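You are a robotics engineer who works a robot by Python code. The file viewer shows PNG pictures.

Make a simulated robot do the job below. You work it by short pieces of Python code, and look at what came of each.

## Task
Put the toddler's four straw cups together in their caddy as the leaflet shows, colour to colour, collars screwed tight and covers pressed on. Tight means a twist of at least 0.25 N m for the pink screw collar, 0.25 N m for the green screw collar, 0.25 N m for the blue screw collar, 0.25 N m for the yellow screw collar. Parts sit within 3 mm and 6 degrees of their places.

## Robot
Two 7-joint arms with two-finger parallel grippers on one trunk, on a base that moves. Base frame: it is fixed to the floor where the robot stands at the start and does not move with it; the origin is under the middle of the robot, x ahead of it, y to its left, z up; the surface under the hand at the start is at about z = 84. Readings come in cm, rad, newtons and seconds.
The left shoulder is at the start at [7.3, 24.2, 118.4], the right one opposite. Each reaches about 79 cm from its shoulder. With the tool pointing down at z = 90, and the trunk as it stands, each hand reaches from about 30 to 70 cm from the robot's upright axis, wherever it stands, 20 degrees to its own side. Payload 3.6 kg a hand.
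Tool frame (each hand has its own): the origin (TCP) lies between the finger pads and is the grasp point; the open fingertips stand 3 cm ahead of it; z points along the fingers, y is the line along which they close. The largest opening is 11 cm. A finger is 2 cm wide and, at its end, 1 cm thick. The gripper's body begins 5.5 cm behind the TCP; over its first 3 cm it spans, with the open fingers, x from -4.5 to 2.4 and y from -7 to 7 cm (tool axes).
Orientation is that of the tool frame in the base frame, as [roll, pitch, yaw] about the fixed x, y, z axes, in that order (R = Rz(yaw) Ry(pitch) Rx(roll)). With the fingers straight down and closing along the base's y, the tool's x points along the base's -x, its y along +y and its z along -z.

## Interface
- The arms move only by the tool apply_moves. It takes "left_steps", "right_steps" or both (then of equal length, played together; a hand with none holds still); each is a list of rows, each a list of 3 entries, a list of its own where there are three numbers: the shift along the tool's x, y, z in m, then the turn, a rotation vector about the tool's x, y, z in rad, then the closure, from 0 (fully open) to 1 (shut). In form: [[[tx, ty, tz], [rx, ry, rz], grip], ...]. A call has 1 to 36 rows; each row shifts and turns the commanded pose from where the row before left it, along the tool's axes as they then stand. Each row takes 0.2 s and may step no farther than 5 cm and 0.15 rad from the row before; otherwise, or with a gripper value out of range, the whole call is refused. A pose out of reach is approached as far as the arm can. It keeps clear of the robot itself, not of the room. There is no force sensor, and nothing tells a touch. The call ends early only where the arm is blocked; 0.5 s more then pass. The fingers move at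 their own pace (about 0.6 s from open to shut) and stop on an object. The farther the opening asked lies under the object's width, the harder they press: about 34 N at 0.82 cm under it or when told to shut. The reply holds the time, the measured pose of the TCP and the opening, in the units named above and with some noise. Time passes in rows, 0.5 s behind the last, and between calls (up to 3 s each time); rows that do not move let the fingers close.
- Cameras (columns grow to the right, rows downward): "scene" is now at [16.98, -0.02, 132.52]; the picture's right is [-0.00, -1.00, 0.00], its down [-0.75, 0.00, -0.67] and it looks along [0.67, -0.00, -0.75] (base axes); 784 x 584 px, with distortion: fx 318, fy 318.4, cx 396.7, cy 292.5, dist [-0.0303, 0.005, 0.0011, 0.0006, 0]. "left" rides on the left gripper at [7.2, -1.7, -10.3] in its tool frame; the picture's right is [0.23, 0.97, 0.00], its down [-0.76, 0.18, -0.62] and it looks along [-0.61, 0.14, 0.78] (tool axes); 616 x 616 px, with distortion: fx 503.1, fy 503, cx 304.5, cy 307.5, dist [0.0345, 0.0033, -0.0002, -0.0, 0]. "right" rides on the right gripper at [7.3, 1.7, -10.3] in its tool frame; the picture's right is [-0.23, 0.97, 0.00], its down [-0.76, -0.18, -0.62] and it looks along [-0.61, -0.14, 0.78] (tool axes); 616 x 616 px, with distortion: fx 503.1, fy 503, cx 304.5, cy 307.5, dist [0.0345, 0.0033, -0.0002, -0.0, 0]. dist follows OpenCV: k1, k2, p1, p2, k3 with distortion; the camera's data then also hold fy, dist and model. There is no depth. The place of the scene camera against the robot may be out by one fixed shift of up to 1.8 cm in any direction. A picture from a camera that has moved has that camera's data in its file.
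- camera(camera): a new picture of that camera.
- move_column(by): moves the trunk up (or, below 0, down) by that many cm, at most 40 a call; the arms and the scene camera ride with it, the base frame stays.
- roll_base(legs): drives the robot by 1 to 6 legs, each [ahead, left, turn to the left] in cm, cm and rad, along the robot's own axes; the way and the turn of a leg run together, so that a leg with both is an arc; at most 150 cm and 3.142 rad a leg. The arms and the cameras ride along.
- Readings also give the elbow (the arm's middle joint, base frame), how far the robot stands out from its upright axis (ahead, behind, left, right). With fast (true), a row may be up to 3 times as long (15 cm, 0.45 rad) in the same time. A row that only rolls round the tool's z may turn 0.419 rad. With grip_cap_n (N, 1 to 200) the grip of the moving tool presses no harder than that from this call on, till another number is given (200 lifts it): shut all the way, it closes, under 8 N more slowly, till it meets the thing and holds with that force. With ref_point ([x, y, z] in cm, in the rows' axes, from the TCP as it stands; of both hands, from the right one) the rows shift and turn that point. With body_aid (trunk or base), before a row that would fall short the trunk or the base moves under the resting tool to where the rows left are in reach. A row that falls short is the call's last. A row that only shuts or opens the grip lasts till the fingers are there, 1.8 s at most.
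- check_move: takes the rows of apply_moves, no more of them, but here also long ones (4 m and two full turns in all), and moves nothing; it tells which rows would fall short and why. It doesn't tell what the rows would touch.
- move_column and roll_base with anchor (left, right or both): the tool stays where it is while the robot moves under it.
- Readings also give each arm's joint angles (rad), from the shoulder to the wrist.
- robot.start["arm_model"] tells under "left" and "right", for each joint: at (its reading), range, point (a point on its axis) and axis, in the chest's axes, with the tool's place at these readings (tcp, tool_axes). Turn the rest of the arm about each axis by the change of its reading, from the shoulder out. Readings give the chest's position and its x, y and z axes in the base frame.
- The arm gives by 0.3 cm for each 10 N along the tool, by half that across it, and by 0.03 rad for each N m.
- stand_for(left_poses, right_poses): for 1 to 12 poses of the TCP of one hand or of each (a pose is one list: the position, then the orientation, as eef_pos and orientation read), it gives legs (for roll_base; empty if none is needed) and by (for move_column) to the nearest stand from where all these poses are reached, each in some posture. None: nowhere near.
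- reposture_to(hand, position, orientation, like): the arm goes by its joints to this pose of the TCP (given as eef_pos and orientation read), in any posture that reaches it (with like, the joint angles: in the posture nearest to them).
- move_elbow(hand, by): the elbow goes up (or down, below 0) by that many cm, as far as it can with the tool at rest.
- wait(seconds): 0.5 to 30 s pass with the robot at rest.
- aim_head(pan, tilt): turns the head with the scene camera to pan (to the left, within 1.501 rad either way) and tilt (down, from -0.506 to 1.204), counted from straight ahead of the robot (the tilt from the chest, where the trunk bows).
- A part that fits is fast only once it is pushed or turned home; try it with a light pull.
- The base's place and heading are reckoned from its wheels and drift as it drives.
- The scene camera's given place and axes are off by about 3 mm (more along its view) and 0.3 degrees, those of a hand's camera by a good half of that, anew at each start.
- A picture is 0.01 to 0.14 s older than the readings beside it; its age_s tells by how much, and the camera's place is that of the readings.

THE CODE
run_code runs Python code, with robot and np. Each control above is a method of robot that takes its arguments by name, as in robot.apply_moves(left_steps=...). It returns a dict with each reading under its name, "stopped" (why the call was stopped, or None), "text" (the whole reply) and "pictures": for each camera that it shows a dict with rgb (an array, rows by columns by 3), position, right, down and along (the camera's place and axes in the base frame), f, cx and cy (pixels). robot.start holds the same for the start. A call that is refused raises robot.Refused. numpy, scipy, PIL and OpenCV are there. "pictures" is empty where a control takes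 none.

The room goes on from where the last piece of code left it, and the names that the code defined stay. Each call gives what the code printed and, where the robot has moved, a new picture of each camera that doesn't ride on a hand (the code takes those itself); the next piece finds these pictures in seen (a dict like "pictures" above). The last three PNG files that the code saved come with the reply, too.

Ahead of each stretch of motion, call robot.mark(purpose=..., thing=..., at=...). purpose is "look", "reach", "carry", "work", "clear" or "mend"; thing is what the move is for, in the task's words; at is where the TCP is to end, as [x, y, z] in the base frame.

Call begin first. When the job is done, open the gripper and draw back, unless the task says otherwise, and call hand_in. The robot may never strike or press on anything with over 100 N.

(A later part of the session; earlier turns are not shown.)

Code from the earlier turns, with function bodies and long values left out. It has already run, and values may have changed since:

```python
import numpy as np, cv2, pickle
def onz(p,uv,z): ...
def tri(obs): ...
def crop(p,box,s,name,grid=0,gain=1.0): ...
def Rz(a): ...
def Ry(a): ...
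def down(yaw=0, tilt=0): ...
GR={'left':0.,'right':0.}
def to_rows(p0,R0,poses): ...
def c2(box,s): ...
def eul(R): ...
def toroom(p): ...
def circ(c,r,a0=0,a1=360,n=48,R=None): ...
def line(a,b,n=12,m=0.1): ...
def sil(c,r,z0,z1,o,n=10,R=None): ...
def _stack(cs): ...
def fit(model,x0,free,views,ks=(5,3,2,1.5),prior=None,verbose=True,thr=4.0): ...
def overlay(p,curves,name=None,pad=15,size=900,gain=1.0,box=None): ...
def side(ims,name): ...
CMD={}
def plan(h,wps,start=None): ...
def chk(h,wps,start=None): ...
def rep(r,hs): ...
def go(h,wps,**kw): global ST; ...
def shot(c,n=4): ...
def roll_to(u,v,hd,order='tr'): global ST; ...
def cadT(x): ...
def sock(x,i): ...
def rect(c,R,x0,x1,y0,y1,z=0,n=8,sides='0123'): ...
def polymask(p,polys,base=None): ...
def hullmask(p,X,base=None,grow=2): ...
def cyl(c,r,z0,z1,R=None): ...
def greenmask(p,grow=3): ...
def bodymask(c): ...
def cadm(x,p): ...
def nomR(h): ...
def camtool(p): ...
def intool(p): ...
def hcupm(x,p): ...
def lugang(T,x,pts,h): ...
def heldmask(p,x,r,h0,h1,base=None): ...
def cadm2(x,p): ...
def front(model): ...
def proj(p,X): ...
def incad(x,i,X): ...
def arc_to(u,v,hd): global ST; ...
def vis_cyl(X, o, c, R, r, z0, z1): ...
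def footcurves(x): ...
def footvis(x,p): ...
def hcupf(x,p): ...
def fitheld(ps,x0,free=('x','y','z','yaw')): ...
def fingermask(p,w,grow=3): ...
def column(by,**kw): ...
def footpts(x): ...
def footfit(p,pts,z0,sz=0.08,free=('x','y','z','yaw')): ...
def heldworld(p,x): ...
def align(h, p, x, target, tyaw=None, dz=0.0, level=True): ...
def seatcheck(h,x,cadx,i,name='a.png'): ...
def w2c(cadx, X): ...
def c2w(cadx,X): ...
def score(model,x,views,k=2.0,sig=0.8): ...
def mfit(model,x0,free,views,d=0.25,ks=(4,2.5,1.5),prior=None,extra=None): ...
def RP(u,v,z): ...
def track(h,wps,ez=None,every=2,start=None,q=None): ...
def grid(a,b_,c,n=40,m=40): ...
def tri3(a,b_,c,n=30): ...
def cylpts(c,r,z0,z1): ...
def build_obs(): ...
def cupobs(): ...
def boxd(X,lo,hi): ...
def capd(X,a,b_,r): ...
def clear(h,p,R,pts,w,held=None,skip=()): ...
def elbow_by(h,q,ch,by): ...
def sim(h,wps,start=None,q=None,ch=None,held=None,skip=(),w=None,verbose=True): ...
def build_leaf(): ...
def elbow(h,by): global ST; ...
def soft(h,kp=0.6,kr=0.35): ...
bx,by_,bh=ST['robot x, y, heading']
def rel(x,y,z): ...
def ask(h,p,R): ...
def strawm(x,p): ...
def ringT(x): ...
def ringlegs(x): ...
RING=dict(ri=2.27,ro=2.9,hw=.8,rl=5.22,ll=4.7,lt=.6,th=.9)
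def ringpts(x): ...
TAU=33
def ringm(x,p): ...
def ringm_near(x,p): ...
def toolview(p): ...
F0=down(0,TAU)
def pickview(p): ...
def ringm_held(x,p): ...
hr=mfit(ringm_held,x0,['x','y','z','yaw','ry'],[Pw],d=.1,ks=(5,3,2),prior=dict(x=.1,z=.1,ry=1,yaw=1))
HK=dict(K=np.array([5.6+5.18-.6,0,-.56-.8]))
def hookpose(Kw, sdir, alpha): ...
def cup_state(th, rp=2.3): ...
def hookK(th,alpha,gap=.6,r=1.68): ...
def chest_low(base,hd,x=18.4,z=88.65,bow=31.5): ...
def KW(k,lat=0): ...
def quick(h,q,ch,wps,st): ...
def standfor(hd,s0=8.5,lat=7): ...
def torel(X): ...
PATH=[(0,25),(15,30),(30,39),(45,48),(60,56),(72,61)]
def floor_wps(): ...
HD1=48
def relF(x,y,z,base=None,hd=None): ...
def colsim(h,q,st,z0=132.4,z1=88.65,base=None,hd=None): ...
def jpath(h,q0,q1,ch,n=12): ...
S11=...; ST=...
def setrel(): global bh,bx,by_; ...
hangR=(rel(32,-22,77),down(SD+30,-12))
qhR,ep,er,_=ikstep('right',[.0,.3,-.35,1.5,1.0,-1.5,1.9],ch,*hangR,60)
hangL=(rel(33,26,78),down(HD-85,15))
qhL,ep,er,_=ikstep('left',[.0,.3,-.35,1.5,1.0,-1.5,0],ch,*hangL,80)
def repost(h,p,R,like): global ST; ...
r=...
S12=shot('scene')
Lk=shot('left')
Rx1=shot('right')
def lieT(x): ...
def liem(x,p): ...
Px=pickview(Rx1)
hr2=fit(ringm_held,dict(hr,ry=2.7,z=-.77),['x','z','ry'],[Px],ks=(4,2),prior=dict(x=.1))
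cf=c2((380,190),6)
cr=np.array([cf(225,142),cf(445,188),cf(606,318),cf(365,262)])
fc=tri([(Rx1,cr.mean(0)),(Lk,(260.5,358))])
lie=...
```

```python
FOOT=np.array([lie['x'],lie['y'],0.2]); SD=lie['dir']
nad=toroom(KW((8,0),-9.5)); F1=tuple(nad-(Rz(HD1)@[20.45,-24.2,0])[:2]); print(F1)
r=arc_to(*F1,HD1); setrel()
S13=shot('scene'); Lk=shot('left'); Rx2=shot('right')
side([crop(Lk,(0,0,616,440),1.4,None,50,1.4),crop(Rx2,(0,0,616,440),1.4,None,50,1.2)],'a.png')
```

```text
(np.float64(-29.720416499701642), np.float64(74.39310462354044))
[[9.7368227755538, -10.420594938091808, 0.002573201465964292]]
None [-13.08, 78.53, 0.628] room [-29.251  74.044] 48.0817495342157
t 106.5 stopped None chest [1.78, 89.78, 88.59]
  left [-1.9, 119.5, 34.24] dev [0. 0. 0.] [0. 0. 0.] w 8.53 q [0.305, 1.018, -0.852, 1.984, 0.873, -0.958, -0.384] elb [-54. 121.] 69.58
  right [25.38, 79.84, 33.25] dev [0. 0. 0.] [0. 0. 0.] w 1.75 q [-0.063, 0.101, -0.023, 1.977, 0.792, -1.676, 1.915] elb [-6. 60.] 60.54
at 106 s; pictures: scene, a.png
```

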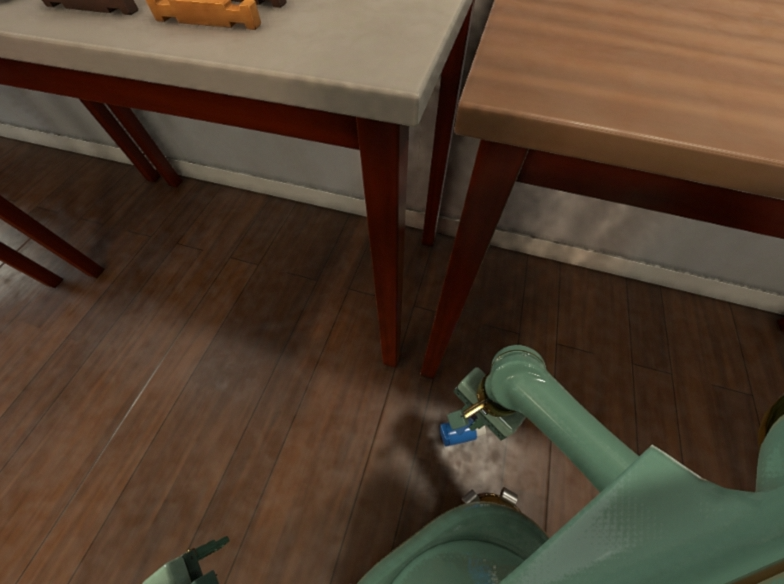

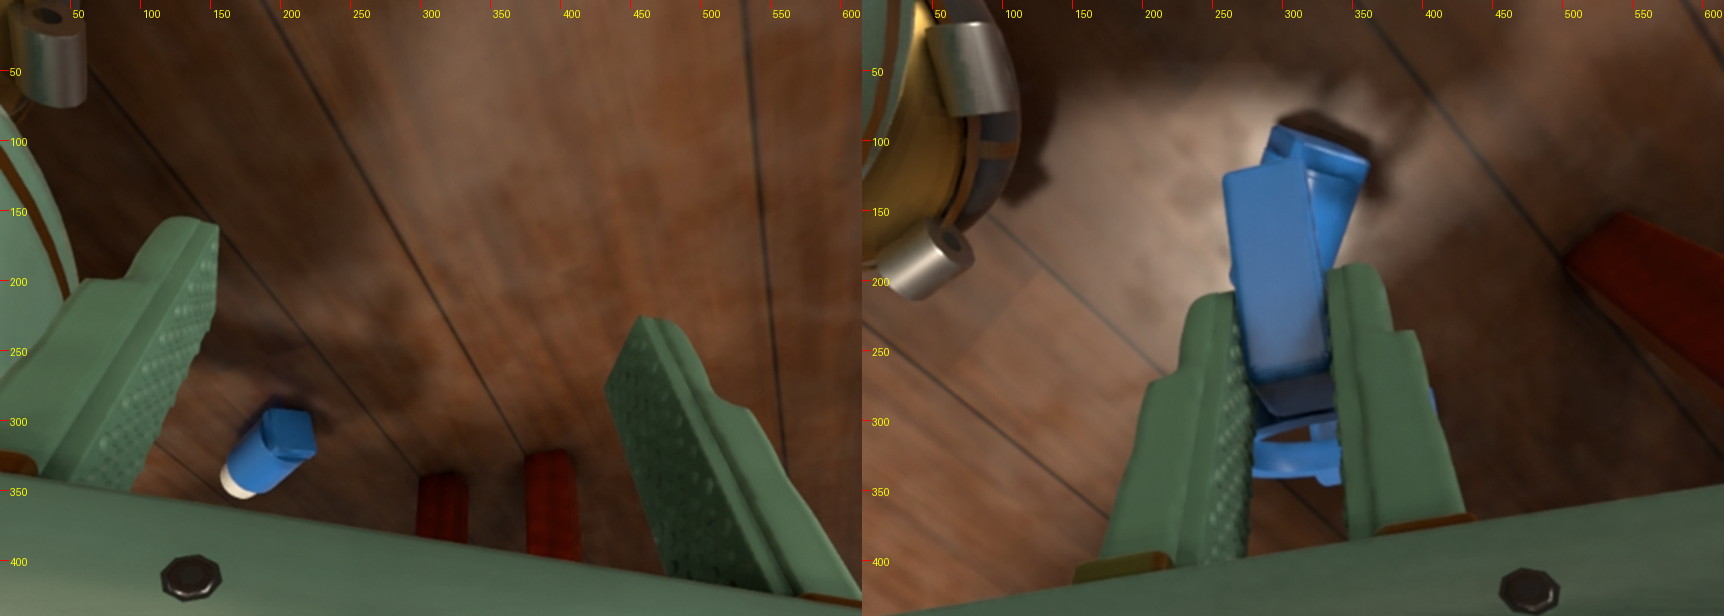

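```python
HK['K']=np.array([hr2['x'],0,hr2['z']])+Ry(hr2['ry'])@np.array([5.18-.6,0,-.8]); HK['a']=hr2['ry']; print(HK)
def hookpose(Kw,sdir,alpha):
    R=down(sdir,alpha+HK['a']-(90-TAU)); F=R@F0.T
    return np.array(Kw)-F@HK['K'],R
def ringworld(p,x):
    t,R=camtool(p); F=R@F0.T; c,Rr_=ringT(x); return t+F@c,F@Rr_
def ringmask(p,ph,x,base=None):
    c,R=ringworld(ph,x); f=lambda v:c+np.array(v)@R.T; m=base
    bx_=lambda x0,x1,y,z0,z1:[[a,b_,z] for a in (x0,x1) for b_ in (-y,y) for z in (z0,z1)]
    for pts in (bx_(-5.2,-4.5,.95,-5,0),bx_(4.5,5.2,.95,-5,0),bx_(-5.2,5.2,.95,-.9,0),cyl([0,0,0],2.95,-.9,0)): m=hullmask(p,f(pts),m,2)
    return m
Rx2['mask']=ringmask(Rx2,Rx2,hr2,fingermask(Rx2,1.75)); Rx2['parts']='fs'; Lk['mask']=bodymask('left'); Lk['parts']='fsn'
lie=mfit(liem,lie,['x','y','z','dir','roll'],[Rx2,Lk],d=.3,ks=(5,3,2),prior=dict(z=.1,dir=1,roll=3))
lieR=mfit(liem,lie,['x','y'],[Rx2],d=.1,ks=(3,2)); lieL=mfit(liem,lie,['x','y','dir'],[Lk],d=.1,ks=(3,2))
side([overlay(Rx2,liem(lie,dict(Rx2,parts='fsnm')),size=800,gain=1.2),overlay(Lk,liem(lie,dict(Lk,parts='fsnm')),size=700,gain=1.6),overlay(S13,liem(lie,S13),size=500)],'a.png')
FOOT=np.array([lie['x'],lie['y'],lie['z']-2.92]); SD=lie['dir']; wf=floor_wps()
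app=[dict(p=rel(27,-28,25),R=down(SD+15,-25))]+wf[:2]
q,st=sim('right',app+wf[2:]); chk('right',app+wf[2:]);
```

```text
{'K': array([10.293,  0.   , -1.761]), 'a': np.float64(2.493109535072035)}
x=24.506(±0.02) y=81.821(±0.01) z=3.095(±0.03) dir=-74.362(±0.25) roll=-22.015(±0.95) | n=98 med=0.22 in=0.79
x=24.368(±0.02) y=81.780(±0.01) | n=35 med=0.25 in=0.89
x=24.482(±0.03) y=81.847(±0.03) dir=-73.980(±0.32) | n=58 med=0.16 in=0.90
[ 9.6 75.4] 25.0 err 0.0 lim 0.52 q6min 1.26 q [-0.07  0.2   0.17  1.53  1.17 -1.26  1.53] elb [-3. 57.] 61 table:body=4.7
[13.  73.4] 19.4 err 0.0 lim 0.60 q6min 1.10 q [ 0.1   0.2   0.28  1.07  1.39 -1.1   1.27] elb [ 0. 61.] 59 
[13.  73.4] 16.4 err 0.0 lim 0.60 q6min 1.04 q [ 0.23  0.2   0.29  0.82  1.42 -1.04  1.08] elb [ 3. 63.] 58 
[10.9 77.4] 14.3 err 0.0 lim 0.54 q6min 0.93 q [ 0.32  0.14  0.26  0.68  1.37 -0.93  1.01] elb [ 3. 67.] 57 
[10.9 77.4] 15.0 err 0.0 lim 0.54 q6min 0.95 q [ 0.28  0.14  0.25  0.77  1.35 -0.95  1.08] elb [ 2. 66.] 57 
[ 9.8 79.5] 17.2 err 0.0 lim 0.50 q6min 0.93 q [ 0.15  0.09  0.17  1.09  1.09 -0.94  1.43] elb [-2. 64.] 58 
[ 8.1 82.8] 18.6 err 0.0 lim 0.38 q6min 0.94 q [ 0.12 -0.02  0.13  1.28  0.66 -0.98  1.78] elb [-5. 66.] 58 
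[ 6.2 86.3] 19.4 err 0.0 lim 0.22 q6min 1.00 q [ 0.15 -0.18  0.12  1.33  0.27 -1.04  2.02] elb [-8. 70.] 58 
[ 4.3 89.9] 19.4 err 0.0 lim 0.09 q6min 1.05 q [ 0.22 -0.31  0.11  1.25 -0.07 -1.07  2.23] elb [-9. 74.] 58 
[ 2.8 92.7] 18.9 err 0.0 lim 0.03 q6min 1.07 q [ 0.3  -0.37  0.1   1.1  -0.28 -1.07  2.4 ] elb [-9. 78.] 59 
[ 2.3 93.8] 19.8 err 0.0 lim 0.00 q6min 1.11 q [ 0.3  -0.4   0.09  1.12 -0.32 -1.11  2.44] elb [-10.  78.] 59 
[ 3.2 92. ] 24.2 err 0.2 lim 0.00 q6min 1.16 q [ 0.16 -0.4   0.04  1.42 -0.19 -1.29  2.38] elb [-12.  75.] 60 
21 rows: every row is in reach
at 106 s; pictures: scene, a.png
```

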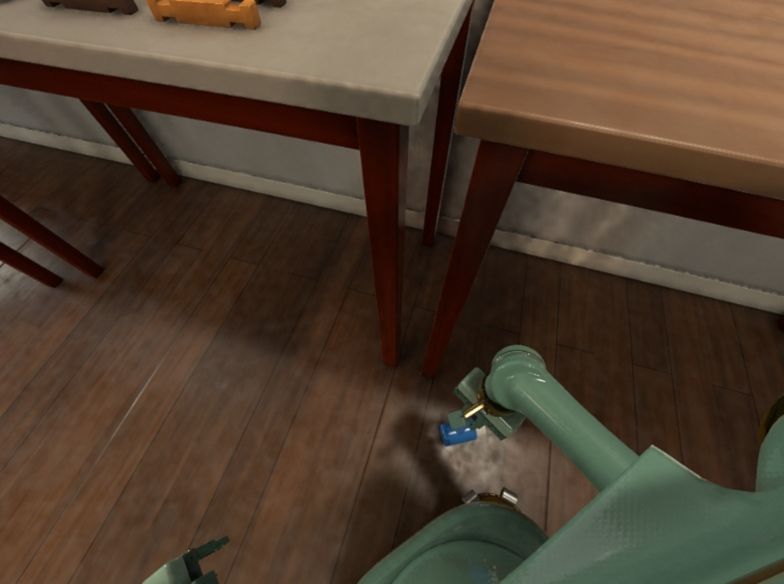

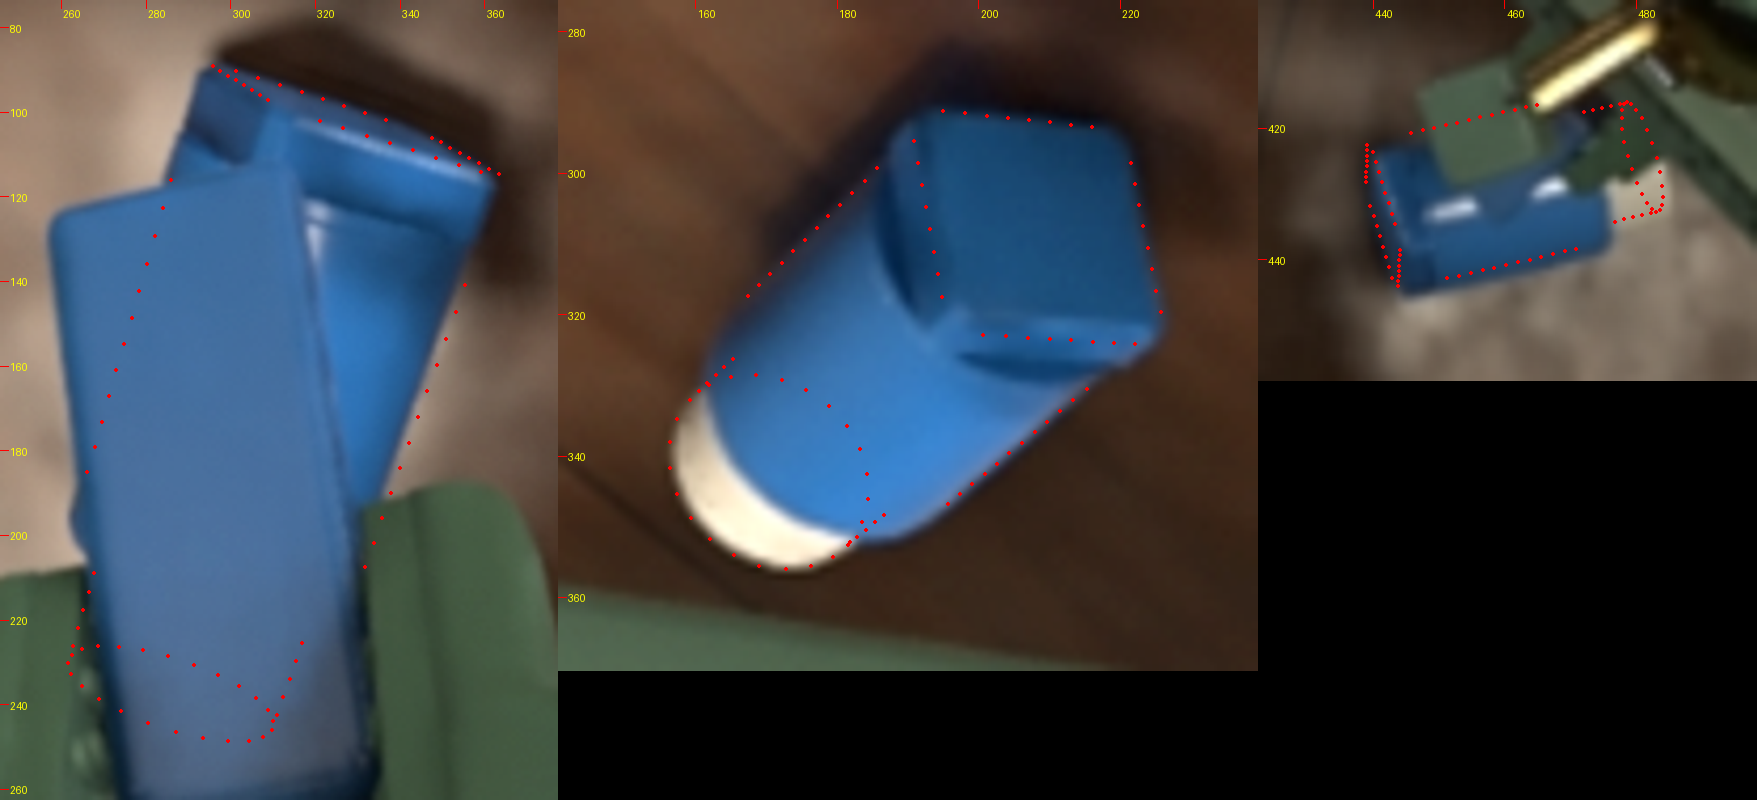

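```python
def go2(wl,wr,**kw):
    global ST
    pl=plan('left',wl); pr=plan('right',wr); n=max(len(pl[2]),len(pr[2])); rows={}; last={}
    for h,(p0,R0,ps) in (('left',pl),('right',pr)):
        ps=ps+[ps[-1]]*(n-len(ps)); rows[h]=to_rows(p0,R0,ps); last[h]=ps[-1]
    r=robot.apply_moves(left_steps=rows['left'],right_steps=rows['right'],**kw); ST=r
    for h in rows: CMD[h]=(last[h][0],last[h][1]); GR[h]=rows[h][-1][2]
    if r['stopped'] or 'short' in r['text']: print(r['text'])
    rep(r,('left','right')); return r
HD=np.degrees(bh)
go2([dict(p=rel(36,24,29),R=down(HD-92,30),n=8)],app); soft('left'); soft('right')
def ringcurves(c,R,x=RING):
    f=lambda *v:c+R@np.array(v); out=[circ(c,2.9,R=R,n=36),circ(c,2.26,R=R,n=30)]
    for s in (-1,1):
        for y in (-.89,.89): out+=[line(f(s*2.8,y,-.2),f(s*5.18,y,-.2),6,0),line(f(s*5.18,y,-.2),f(s*5.18,y,-4.95),10,0),line(f(s*4.58,y,-.8),f(s*4.58,y,-4.95),10,0)]
    return out
def watch(name='a.png',lie_=None):
    global Lw,Rw_,Sw
    Lw=shot('left'); Rw_=shot('right'); Sw=shot('scene'); lx=lie if lie_ is None else lie_
    cv=lambda p:liem(lx,dict(p,parts='fsnm'))+ringcurves(*ringworld(Rw_,hr2))
    a_=overlay(Lw,cv(Lw),size=800,gain=1.6); uv=proj(Lw,_stack(cv(Lw))[0]); box=(int(uv[:,0].min()-15),int(uv[:,1].min()-15),int(uv[:,0].max()+15),int(uv[:,1].max()+15))
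    side([a_,crop(Lw,box,800/max(box[2]-box[0],box[3]-box[1]),None,20,1.6),overlay(Sw,cv(Sw),size=600,gain=1.3)],name)
    overlay(Rw_,liem(lx,dict(Rw_,parts='fsnm')),'b.png',size=1000,box=(60,0,560,420),gain=1.2)
watch()
```

```text
t 108.5 stopped None chest [1.79, 89.78, 88.59]
  left [1.95, 119.0, 28.92] dev [-0.001 -0.102 -0.08 ] [-0.002 -0.004 -0.001] w 8.53 q [0.504, 0.888, -0.993, 1.6, 1.412, -0.682, -1.15] elb [-50. 121.] 65.88
  right [28.03, 69.0, 16.29] dev [-0.058 -0.027 -0.076] [-0.003  0.002 -0.001] w 1.75 q [0.225, 0.206, 0.278, 0.815, 1.429, -1.03, 1.082] elb [ 3. 63.] 58.24
at 108 s; pictures: scene, a.png, b.png
```

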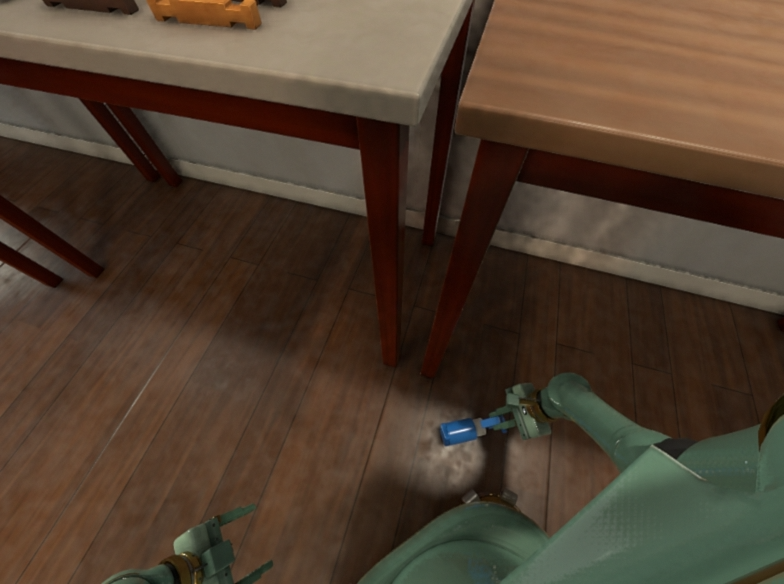

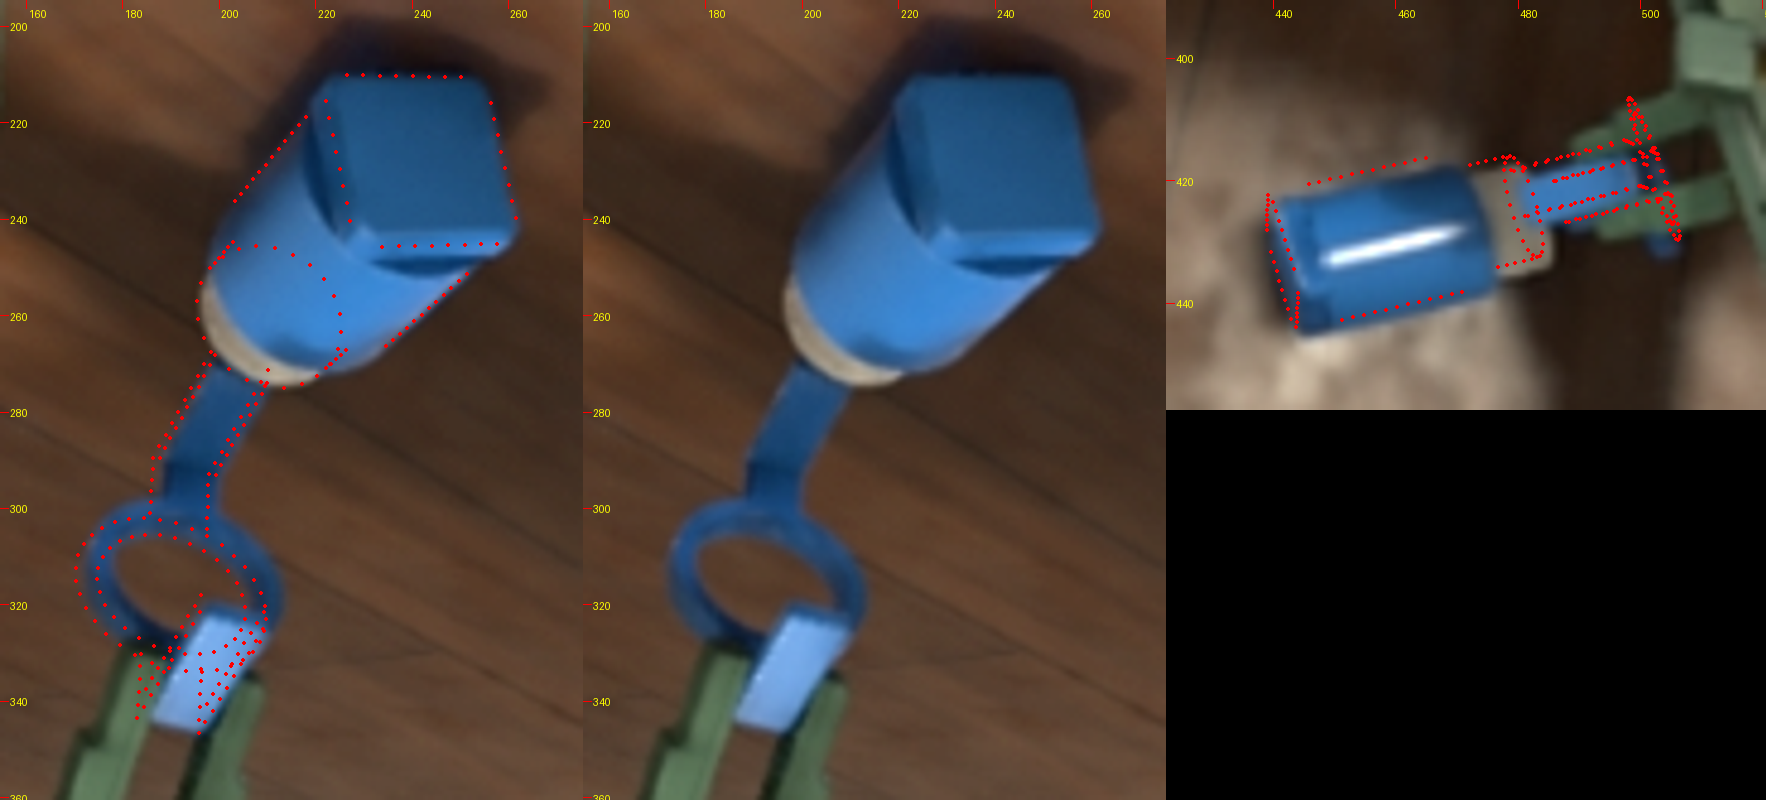

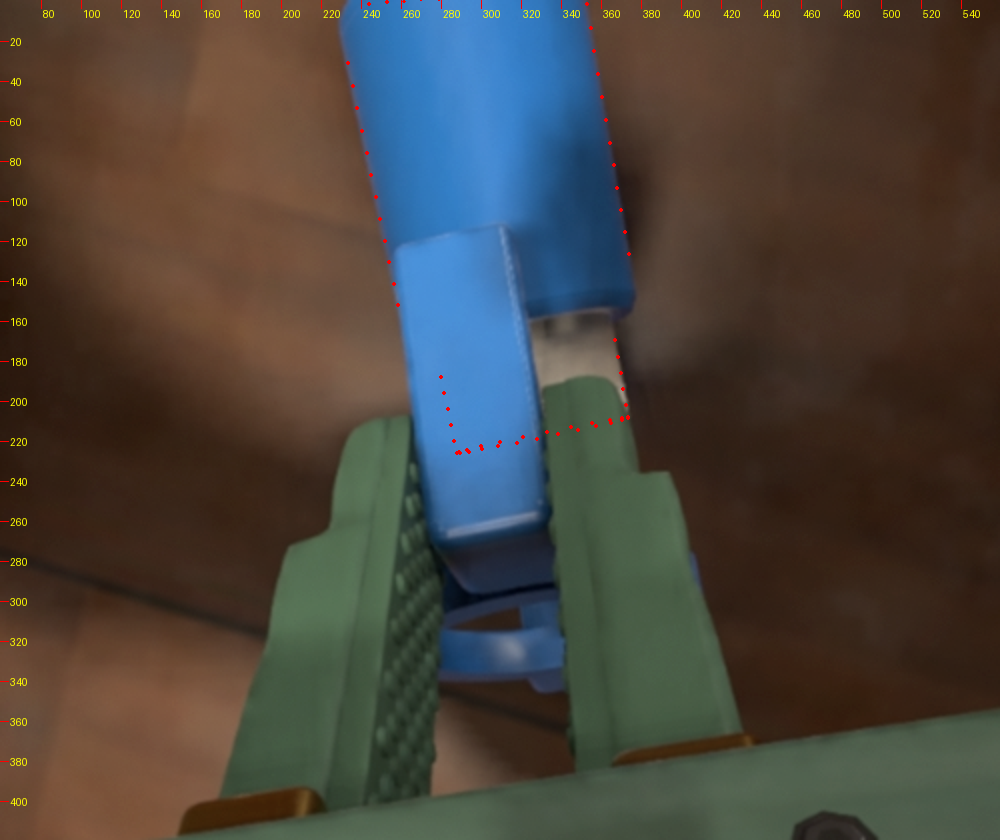

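```python
def liestate(th,rp=2.3):
    c,e,n=cup_state(th,rp); X=KW(c); return dict(lie,x=X[0],y=X[1],z=X[2]+.02,th=th)
go('right',[dict(wf[2],v=1.3),dict(wf[3],n=1),dict(wf[4],n=4)])
watch(lie_=liestate(15))
```

```text
t 110.7 stopped None chest [1.79, 89.78, 88.58]
  right [26.21, 75.88, 17.33] dev [-0.004  0.16   0.111] [ 0.003 -0.002  0.   ] w 1.75 q [0.152, 0.096, 0.162, 1.093, 1.094, -0.932, 1.429] elb [-2. 64.] 57.75
at 111 s; pictures: scene, a.png, b.png
```

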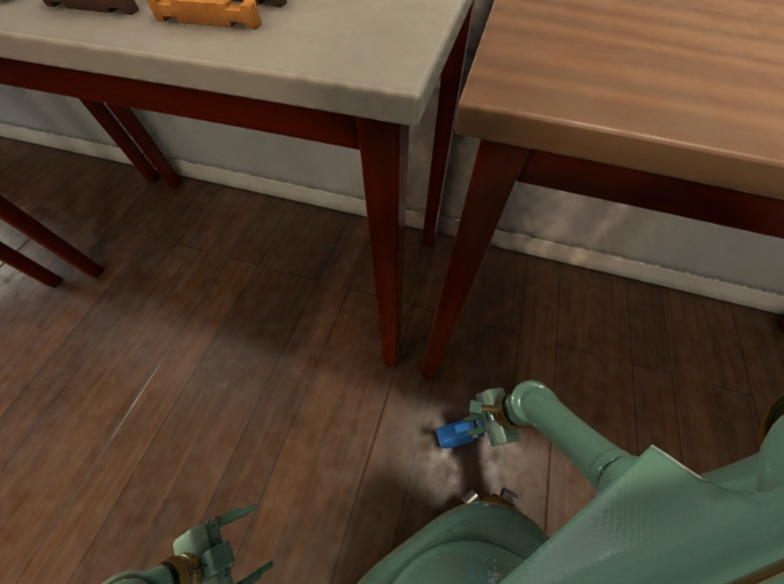

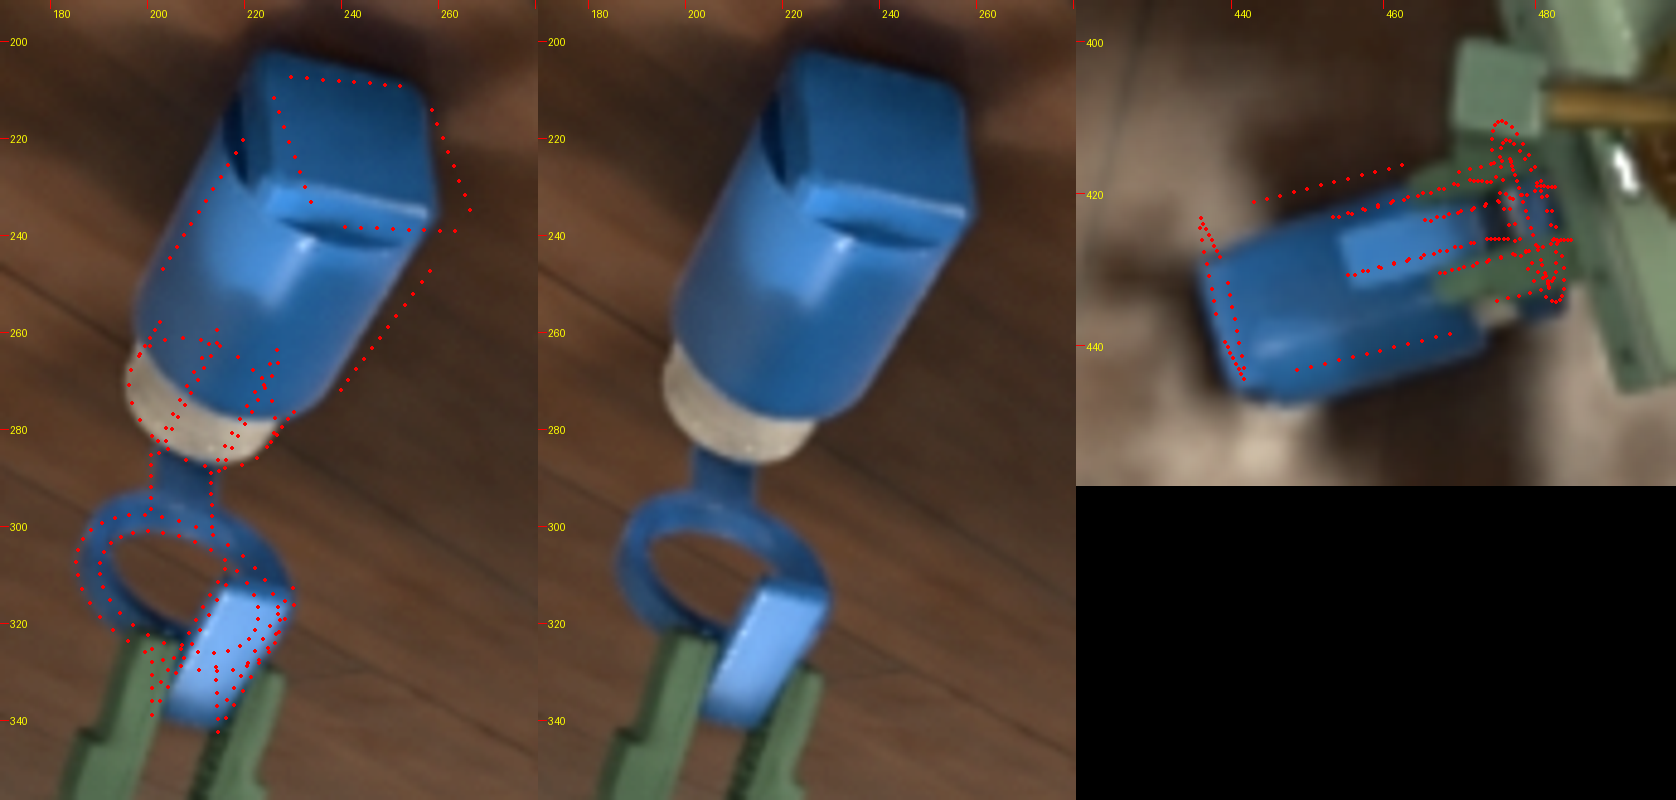

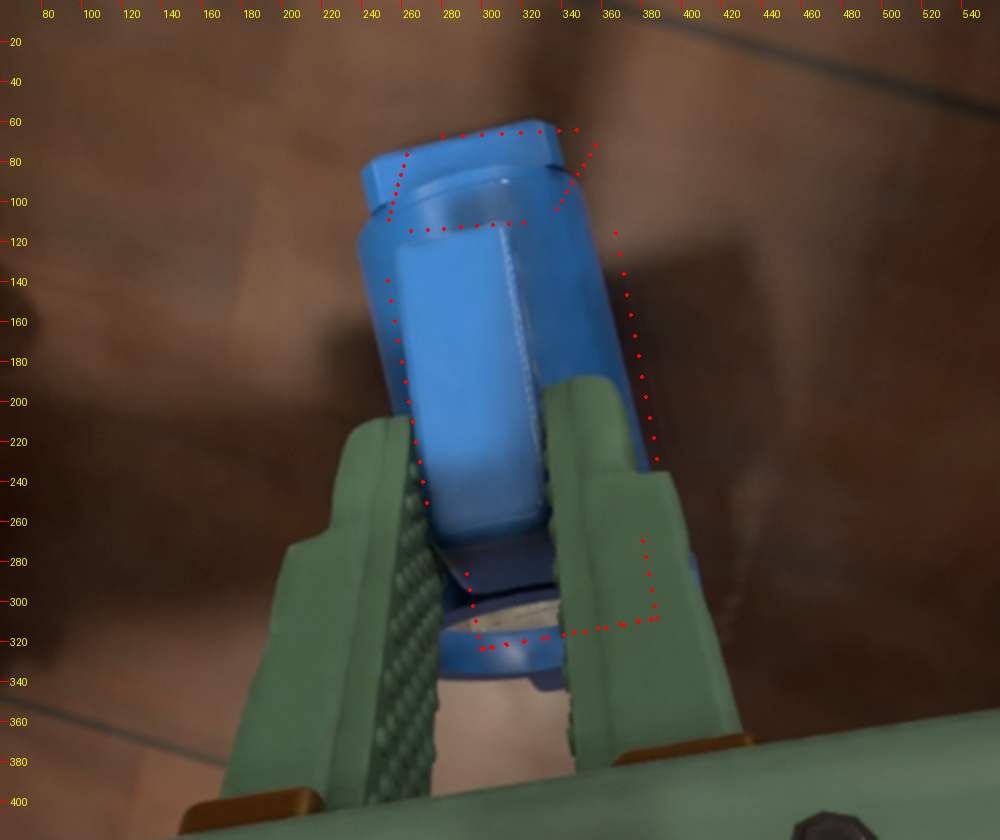

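```python
def refit(x0,d=.5,rolls=(0,10,20)):
    Rw_['mask']=ringmask(Rw_,Rw_,hr2,fingermask(Rw_,1.75)); Rw_['parts']='s'; Lw['mask']=bodymask('left'); Lw['parts']='fsn'
    x=mfit(liem,x0,['x','y','z','dir','th','roll'],[Rw_,Lw],d=d,ks=(6,4,2),prior=dict(z=.3,th=3,dir=5),extra=[{'roll':r_} for r_ in rolls])
    return x
def rebase(x):
    # the frame of the hook path from the cup's present pose
    global FOOT,SD
    SD=x['dir']; c,e,n=cup_state(x['th']); FOOT=np.array([x['x'],x['y'],FOOT[2]])-Rz(SD)@np.array([c[0],0,0]); print('foot z err',x['z']-FOOT[2]-c[1])
    t,R=camtool(Rw_); K=t+R@F0.T@HK['K']; print('hook now',Rz(-SD)@(K-FOOT),'planned',hookK(x['th'],np.interp(x['th'],*zip(*PATH))))
l15=refit(dict(liestate(15),x=liestate(15)['x']-.6,y=liestate(15)['y']-.2,dir=SD+3)); 
side([overlay(Lw,liem(l15,Lw),size=700,gain=1.6),overlay(Rw_,liem(l15,dict(Rw_,parts='fsnm')),size=700)],'c.png')
rebase(l15)
```

```text
x=23.689(±0.03) y=82.245(±0.06) z=2.232(±0.04) dir=-72.521(±0.31) th=20.923(±0.50) roll=-11.161(±1.23) | n=79 med=0.35 in=0.90
foot z err -0.2953212220755428
hook now [9.966 0.328 7.419] planned [9.579 8.324]
at 111 s; pictures: c.png
```

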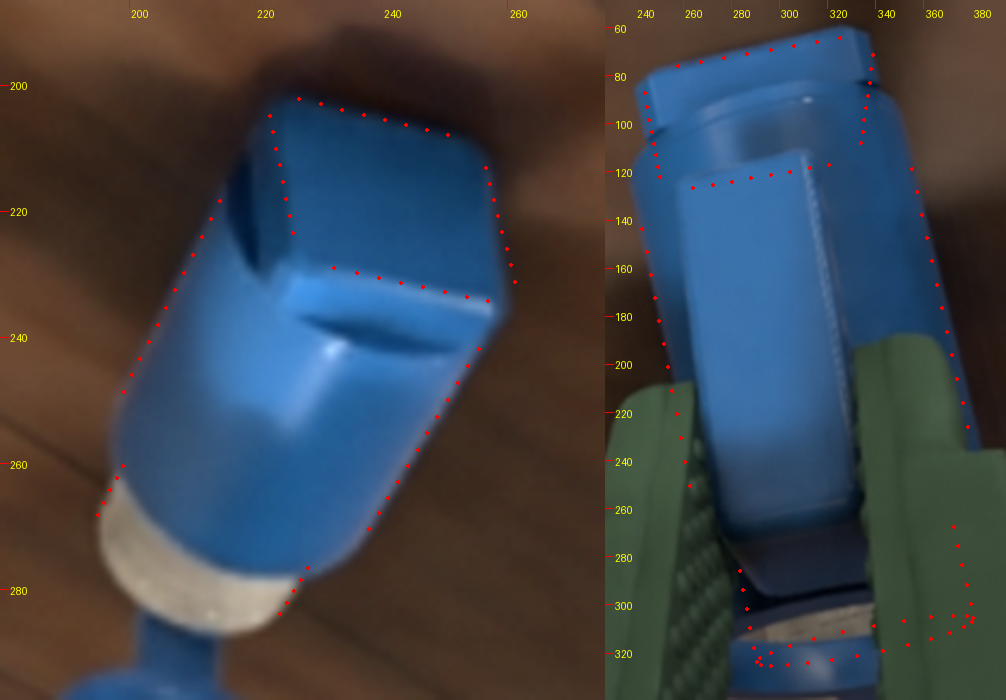

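```python
ZF=FOOT[2]
def lowest(th,roll):
    R=Ry(90-th)@Rz(roll); a,b_=2.315,2.0
    P_=[Rz(90*k)@np.array([a,s*b_,0]) for k in range(4) for s in (-1,1)]+list(circ([0,0,1.05],2.88,n=48)[0])
    return (np.array(P_)@R.T)[:,2].min()
def liemF(x,p): return liem(dict(x,z=ZF-lowest(x['th'],x['roll'])),p)
def refit(x0,d=.4,rolls=(0,)):
    Rw_['mask']=ringmask(Rw_,Rw_,hr2,fingermask(Rw_,1.75)); Rw_['parts']='s'; Lw['mask']=bodymask('left'); Lw['parts']='fsn'
    x=mfit(liemF,x0,['x','y','dir','th','roll'],[Rw_,Lw],d=d,ks=(6,4,2),prior=dict(th=3,dir=5),extra=[{'roll':r_} for r_ in rolls]); x['z']=ZF-lowest(x['th'],x['roll'])
    side([overlay(Lw,liem(x,Lw),size=700,gain=1.6),overlay(Rw_,liem(x,dict(Rw_,parts='fsnm')),size=700)],'c.png')
    return x
l15=refit(dict(l15,th=16),d=.2); rebase(l15)
# the foot will roll about 4 mm further to its flat edge
FOOT=FOOT+Rz(SD)@np.array([0,-.4,0]); SD+=2.2
def hk(th,al,**kw):
    p,R=hookpose(KW(hookK(th,al)),SD,al); return dict(p=p,R=R,**kw)
wps=[hk(30,39,n=4),hk(45,48,n=4)]
r=chk('right',wps)
if 'short' not in r['text']:
    go('right',wps); lie=dict(lie,dir=SD,roll=0); watch(lie_=liestate(45)); l45=refit(liestate(45)); rebase(l45)
```

```text
x=23.591(±0.03) y=82.638(±0.05) dir=-72.291(±0.32) th=16.257(±0.61) roll=-8.098(±1.01) | n=76 med=0.42 in=0.74
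foot z err -0.033348262640390036
hook now [10.569  0.258  7.419] planned [10.218  7.615]
8 rows: every row is in reach
t 113.1 stopped None chest [1.78, 89.77, 88.61]
  right [23.02, 83.11, 19.57] dev [0.032 0.07  0.166] [ 0.     0.004 -0.002] w 1.75 q [0.124, -0.086, -0.024, 1.333, 0.309, -1.038, 2.096] elb [-7. 67.] 58.25
x=23.200(±0.05) y=82.641(±0.10) dir=-73.742(±0.51) th=56.925(±0.64) roll=0.000(±3.68) | n=73 med=0.26 in=0.85
foot z err 0.00818615447683646
hook now [ 4.225  0.316 11.361] planned [ 3.07  12.212]
at 113 s; pictures: scene, a.png, b.png, c.png
```

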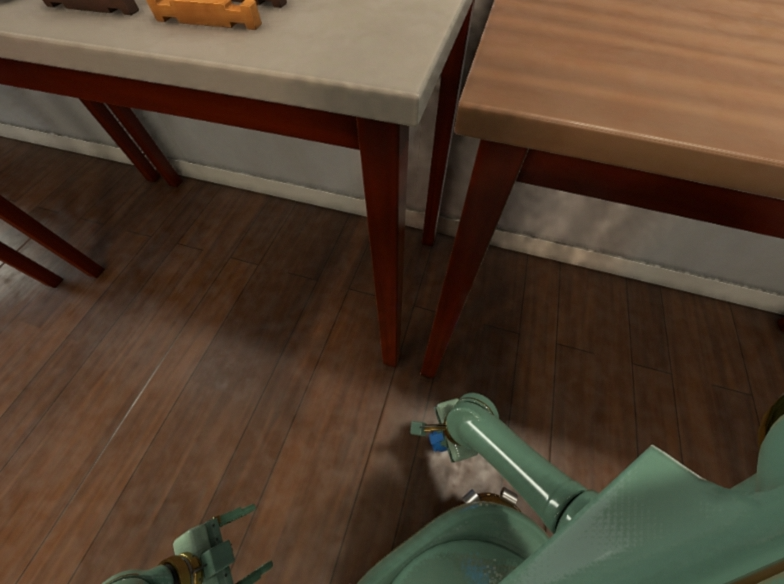

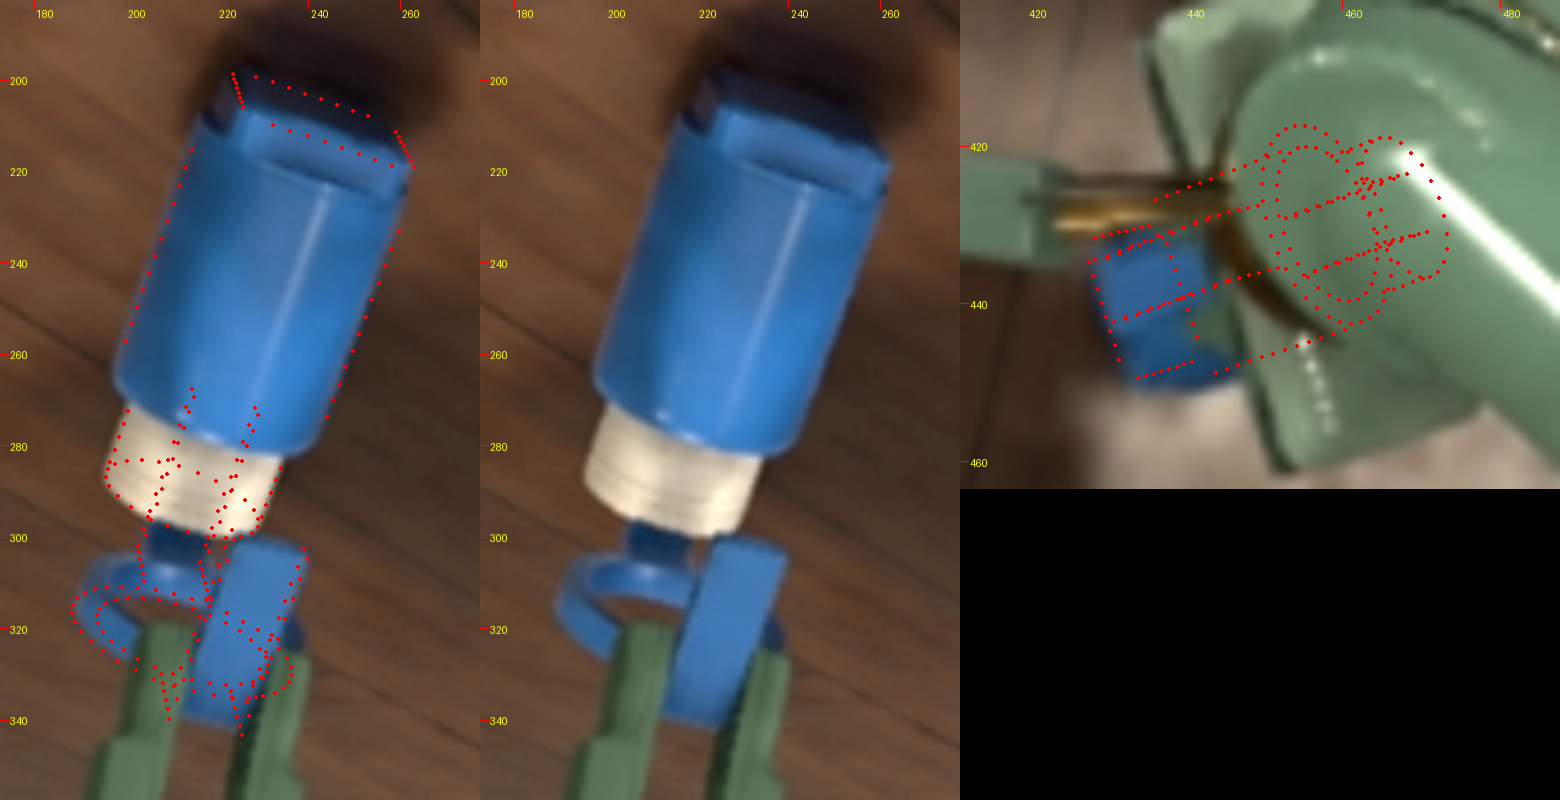

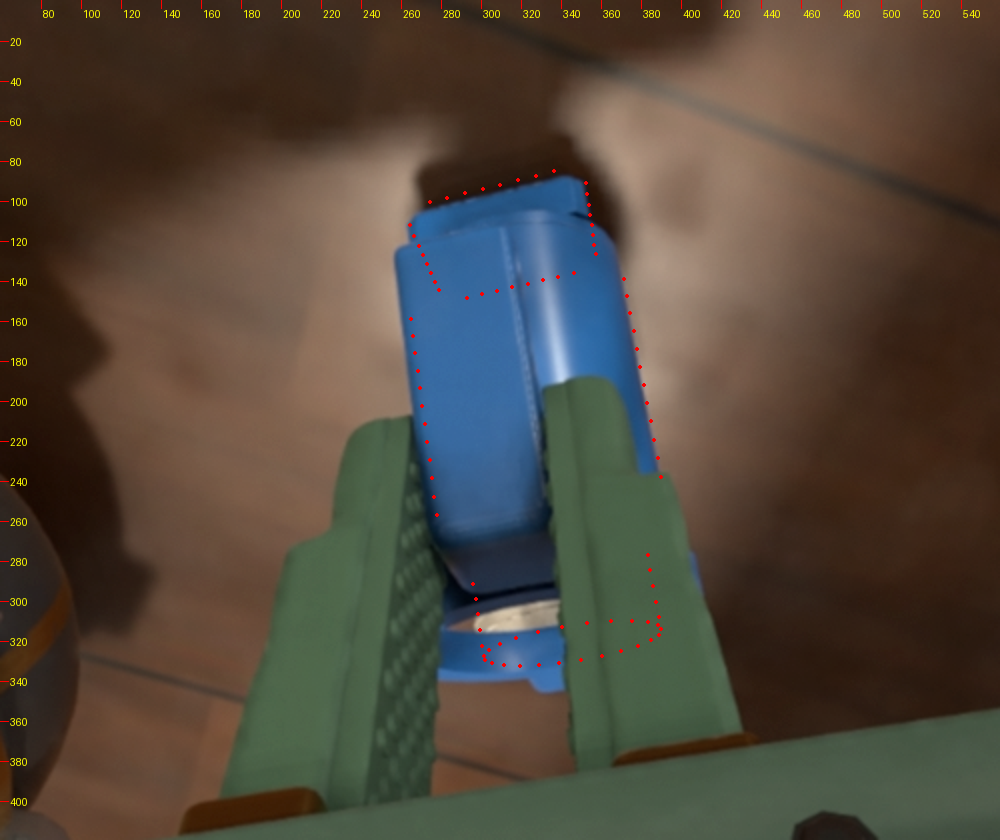

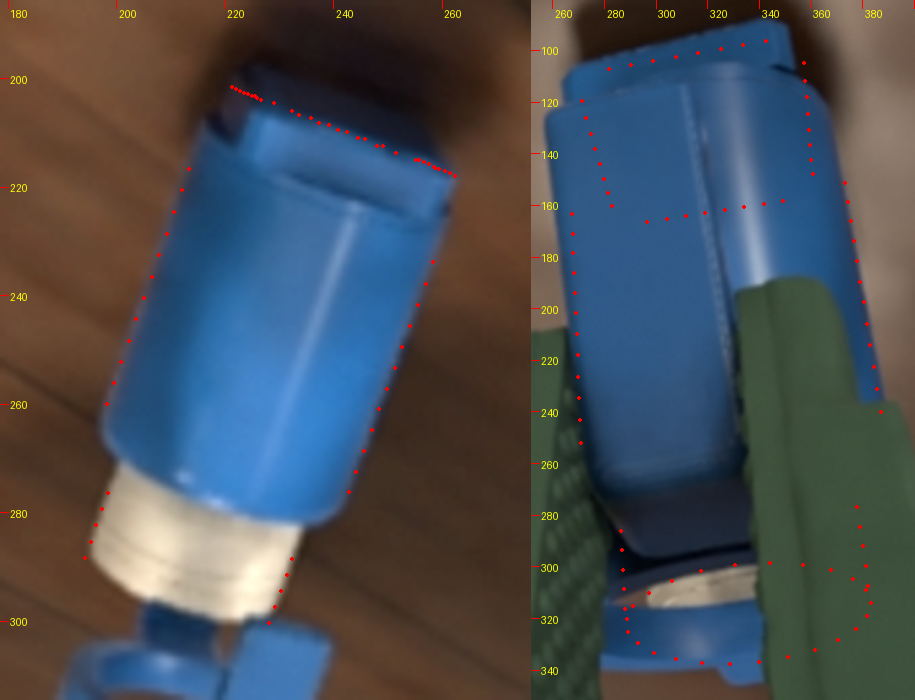

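```python
import inspect
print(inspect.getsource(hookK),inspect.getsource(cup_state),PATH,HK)
_FOOT0,_SD0=FOOT.copy(),SD
rebase(l15); FOOT=FOOT+Rz(SD)@np.array([0,-.4,0]); SD+=2.2
print(FOOT,SD,hk(45,48)['p'],CMD['right'][0], np.abs(hk(45,48)['R']-CMD['right'][1]).max())
watch(lie_=liestate(45))
```

```text
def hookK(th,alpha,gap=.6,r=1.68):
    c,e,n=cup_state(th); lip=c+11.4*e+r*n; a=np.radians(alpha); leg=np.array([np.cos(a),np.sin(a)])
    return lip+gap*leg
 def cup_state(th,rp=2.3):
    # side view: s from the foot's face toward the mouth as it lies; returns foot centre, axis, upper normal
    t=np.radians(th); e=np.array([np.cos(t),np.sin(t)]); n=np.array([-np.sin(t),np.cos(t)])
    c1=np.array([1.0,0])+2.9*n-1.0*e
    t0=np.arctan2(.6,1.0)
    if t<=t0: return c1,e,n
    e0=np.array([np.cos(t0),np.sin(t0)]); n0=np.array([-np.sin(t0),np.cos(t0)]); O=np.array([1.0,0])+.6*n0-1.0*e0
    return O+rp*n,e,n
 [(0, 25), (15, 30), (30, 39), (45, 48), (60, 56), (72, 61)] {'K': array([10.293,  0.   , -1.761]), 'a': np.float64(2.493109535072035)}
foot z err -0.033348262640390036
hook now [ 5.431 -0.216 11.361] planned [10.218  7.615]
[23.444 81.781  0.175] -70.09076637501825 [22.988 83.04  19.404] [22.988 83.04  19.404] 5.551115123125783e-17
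at 113 s; pictures: a.png, b.png
```

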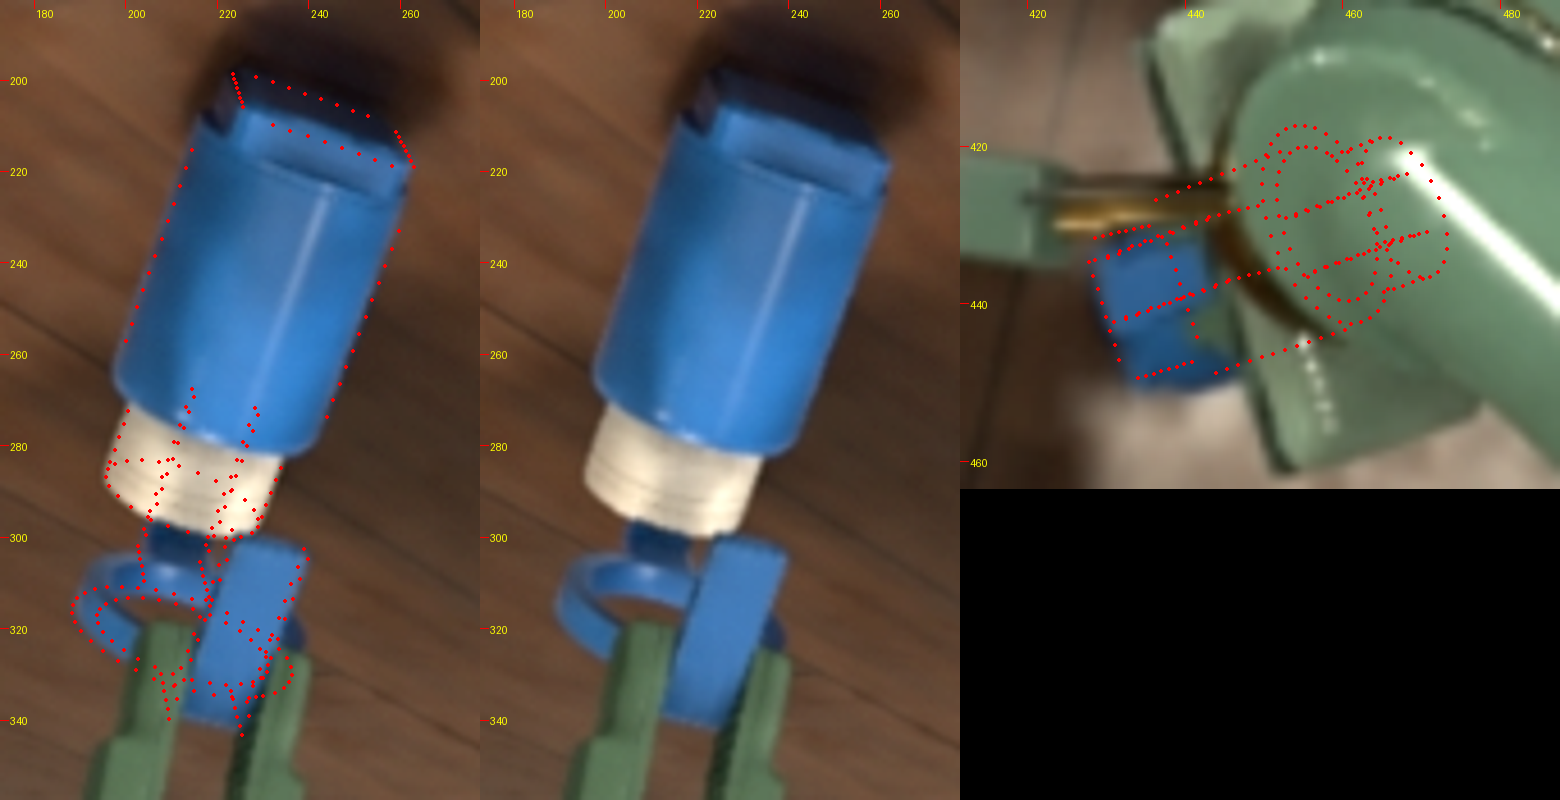

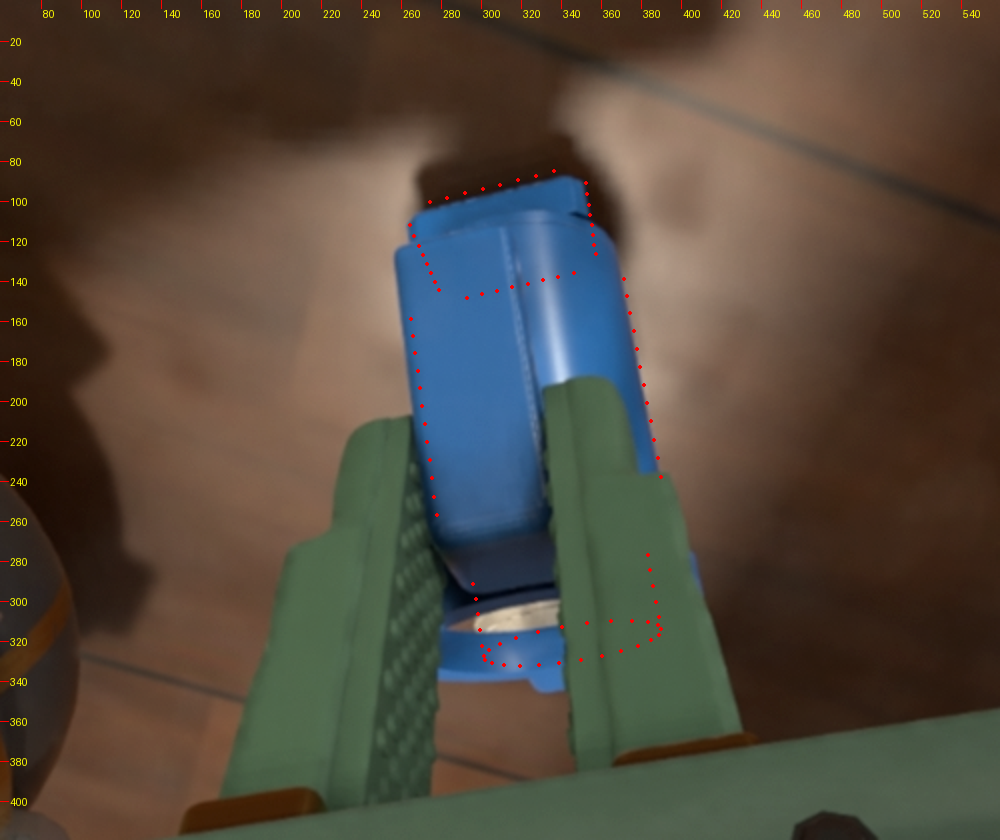

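```python
robot.mark(purpose="mend",thing="blue cup",at=[float(v) for v in hk(72,61)['p']])
r=go('right',[hk(60,56,n=4),hk(72,61,n=5)])
watch(lie_=liestate(80))
```

```text
t 115.8 stopped None chest [1.78, 89.78, 88.61]
  right [20.59, 90.03, 19.04] dev [0.061 0.198 0.098] [ 0.002  0.    -0.004] w 1.75 q [0.298, -0.129, -0.353, 1.115, -0.017, -1.197, 2.704] elb [-5. 73.] 57.38
at 116 s; pictures: scene, a.png, b.png
```

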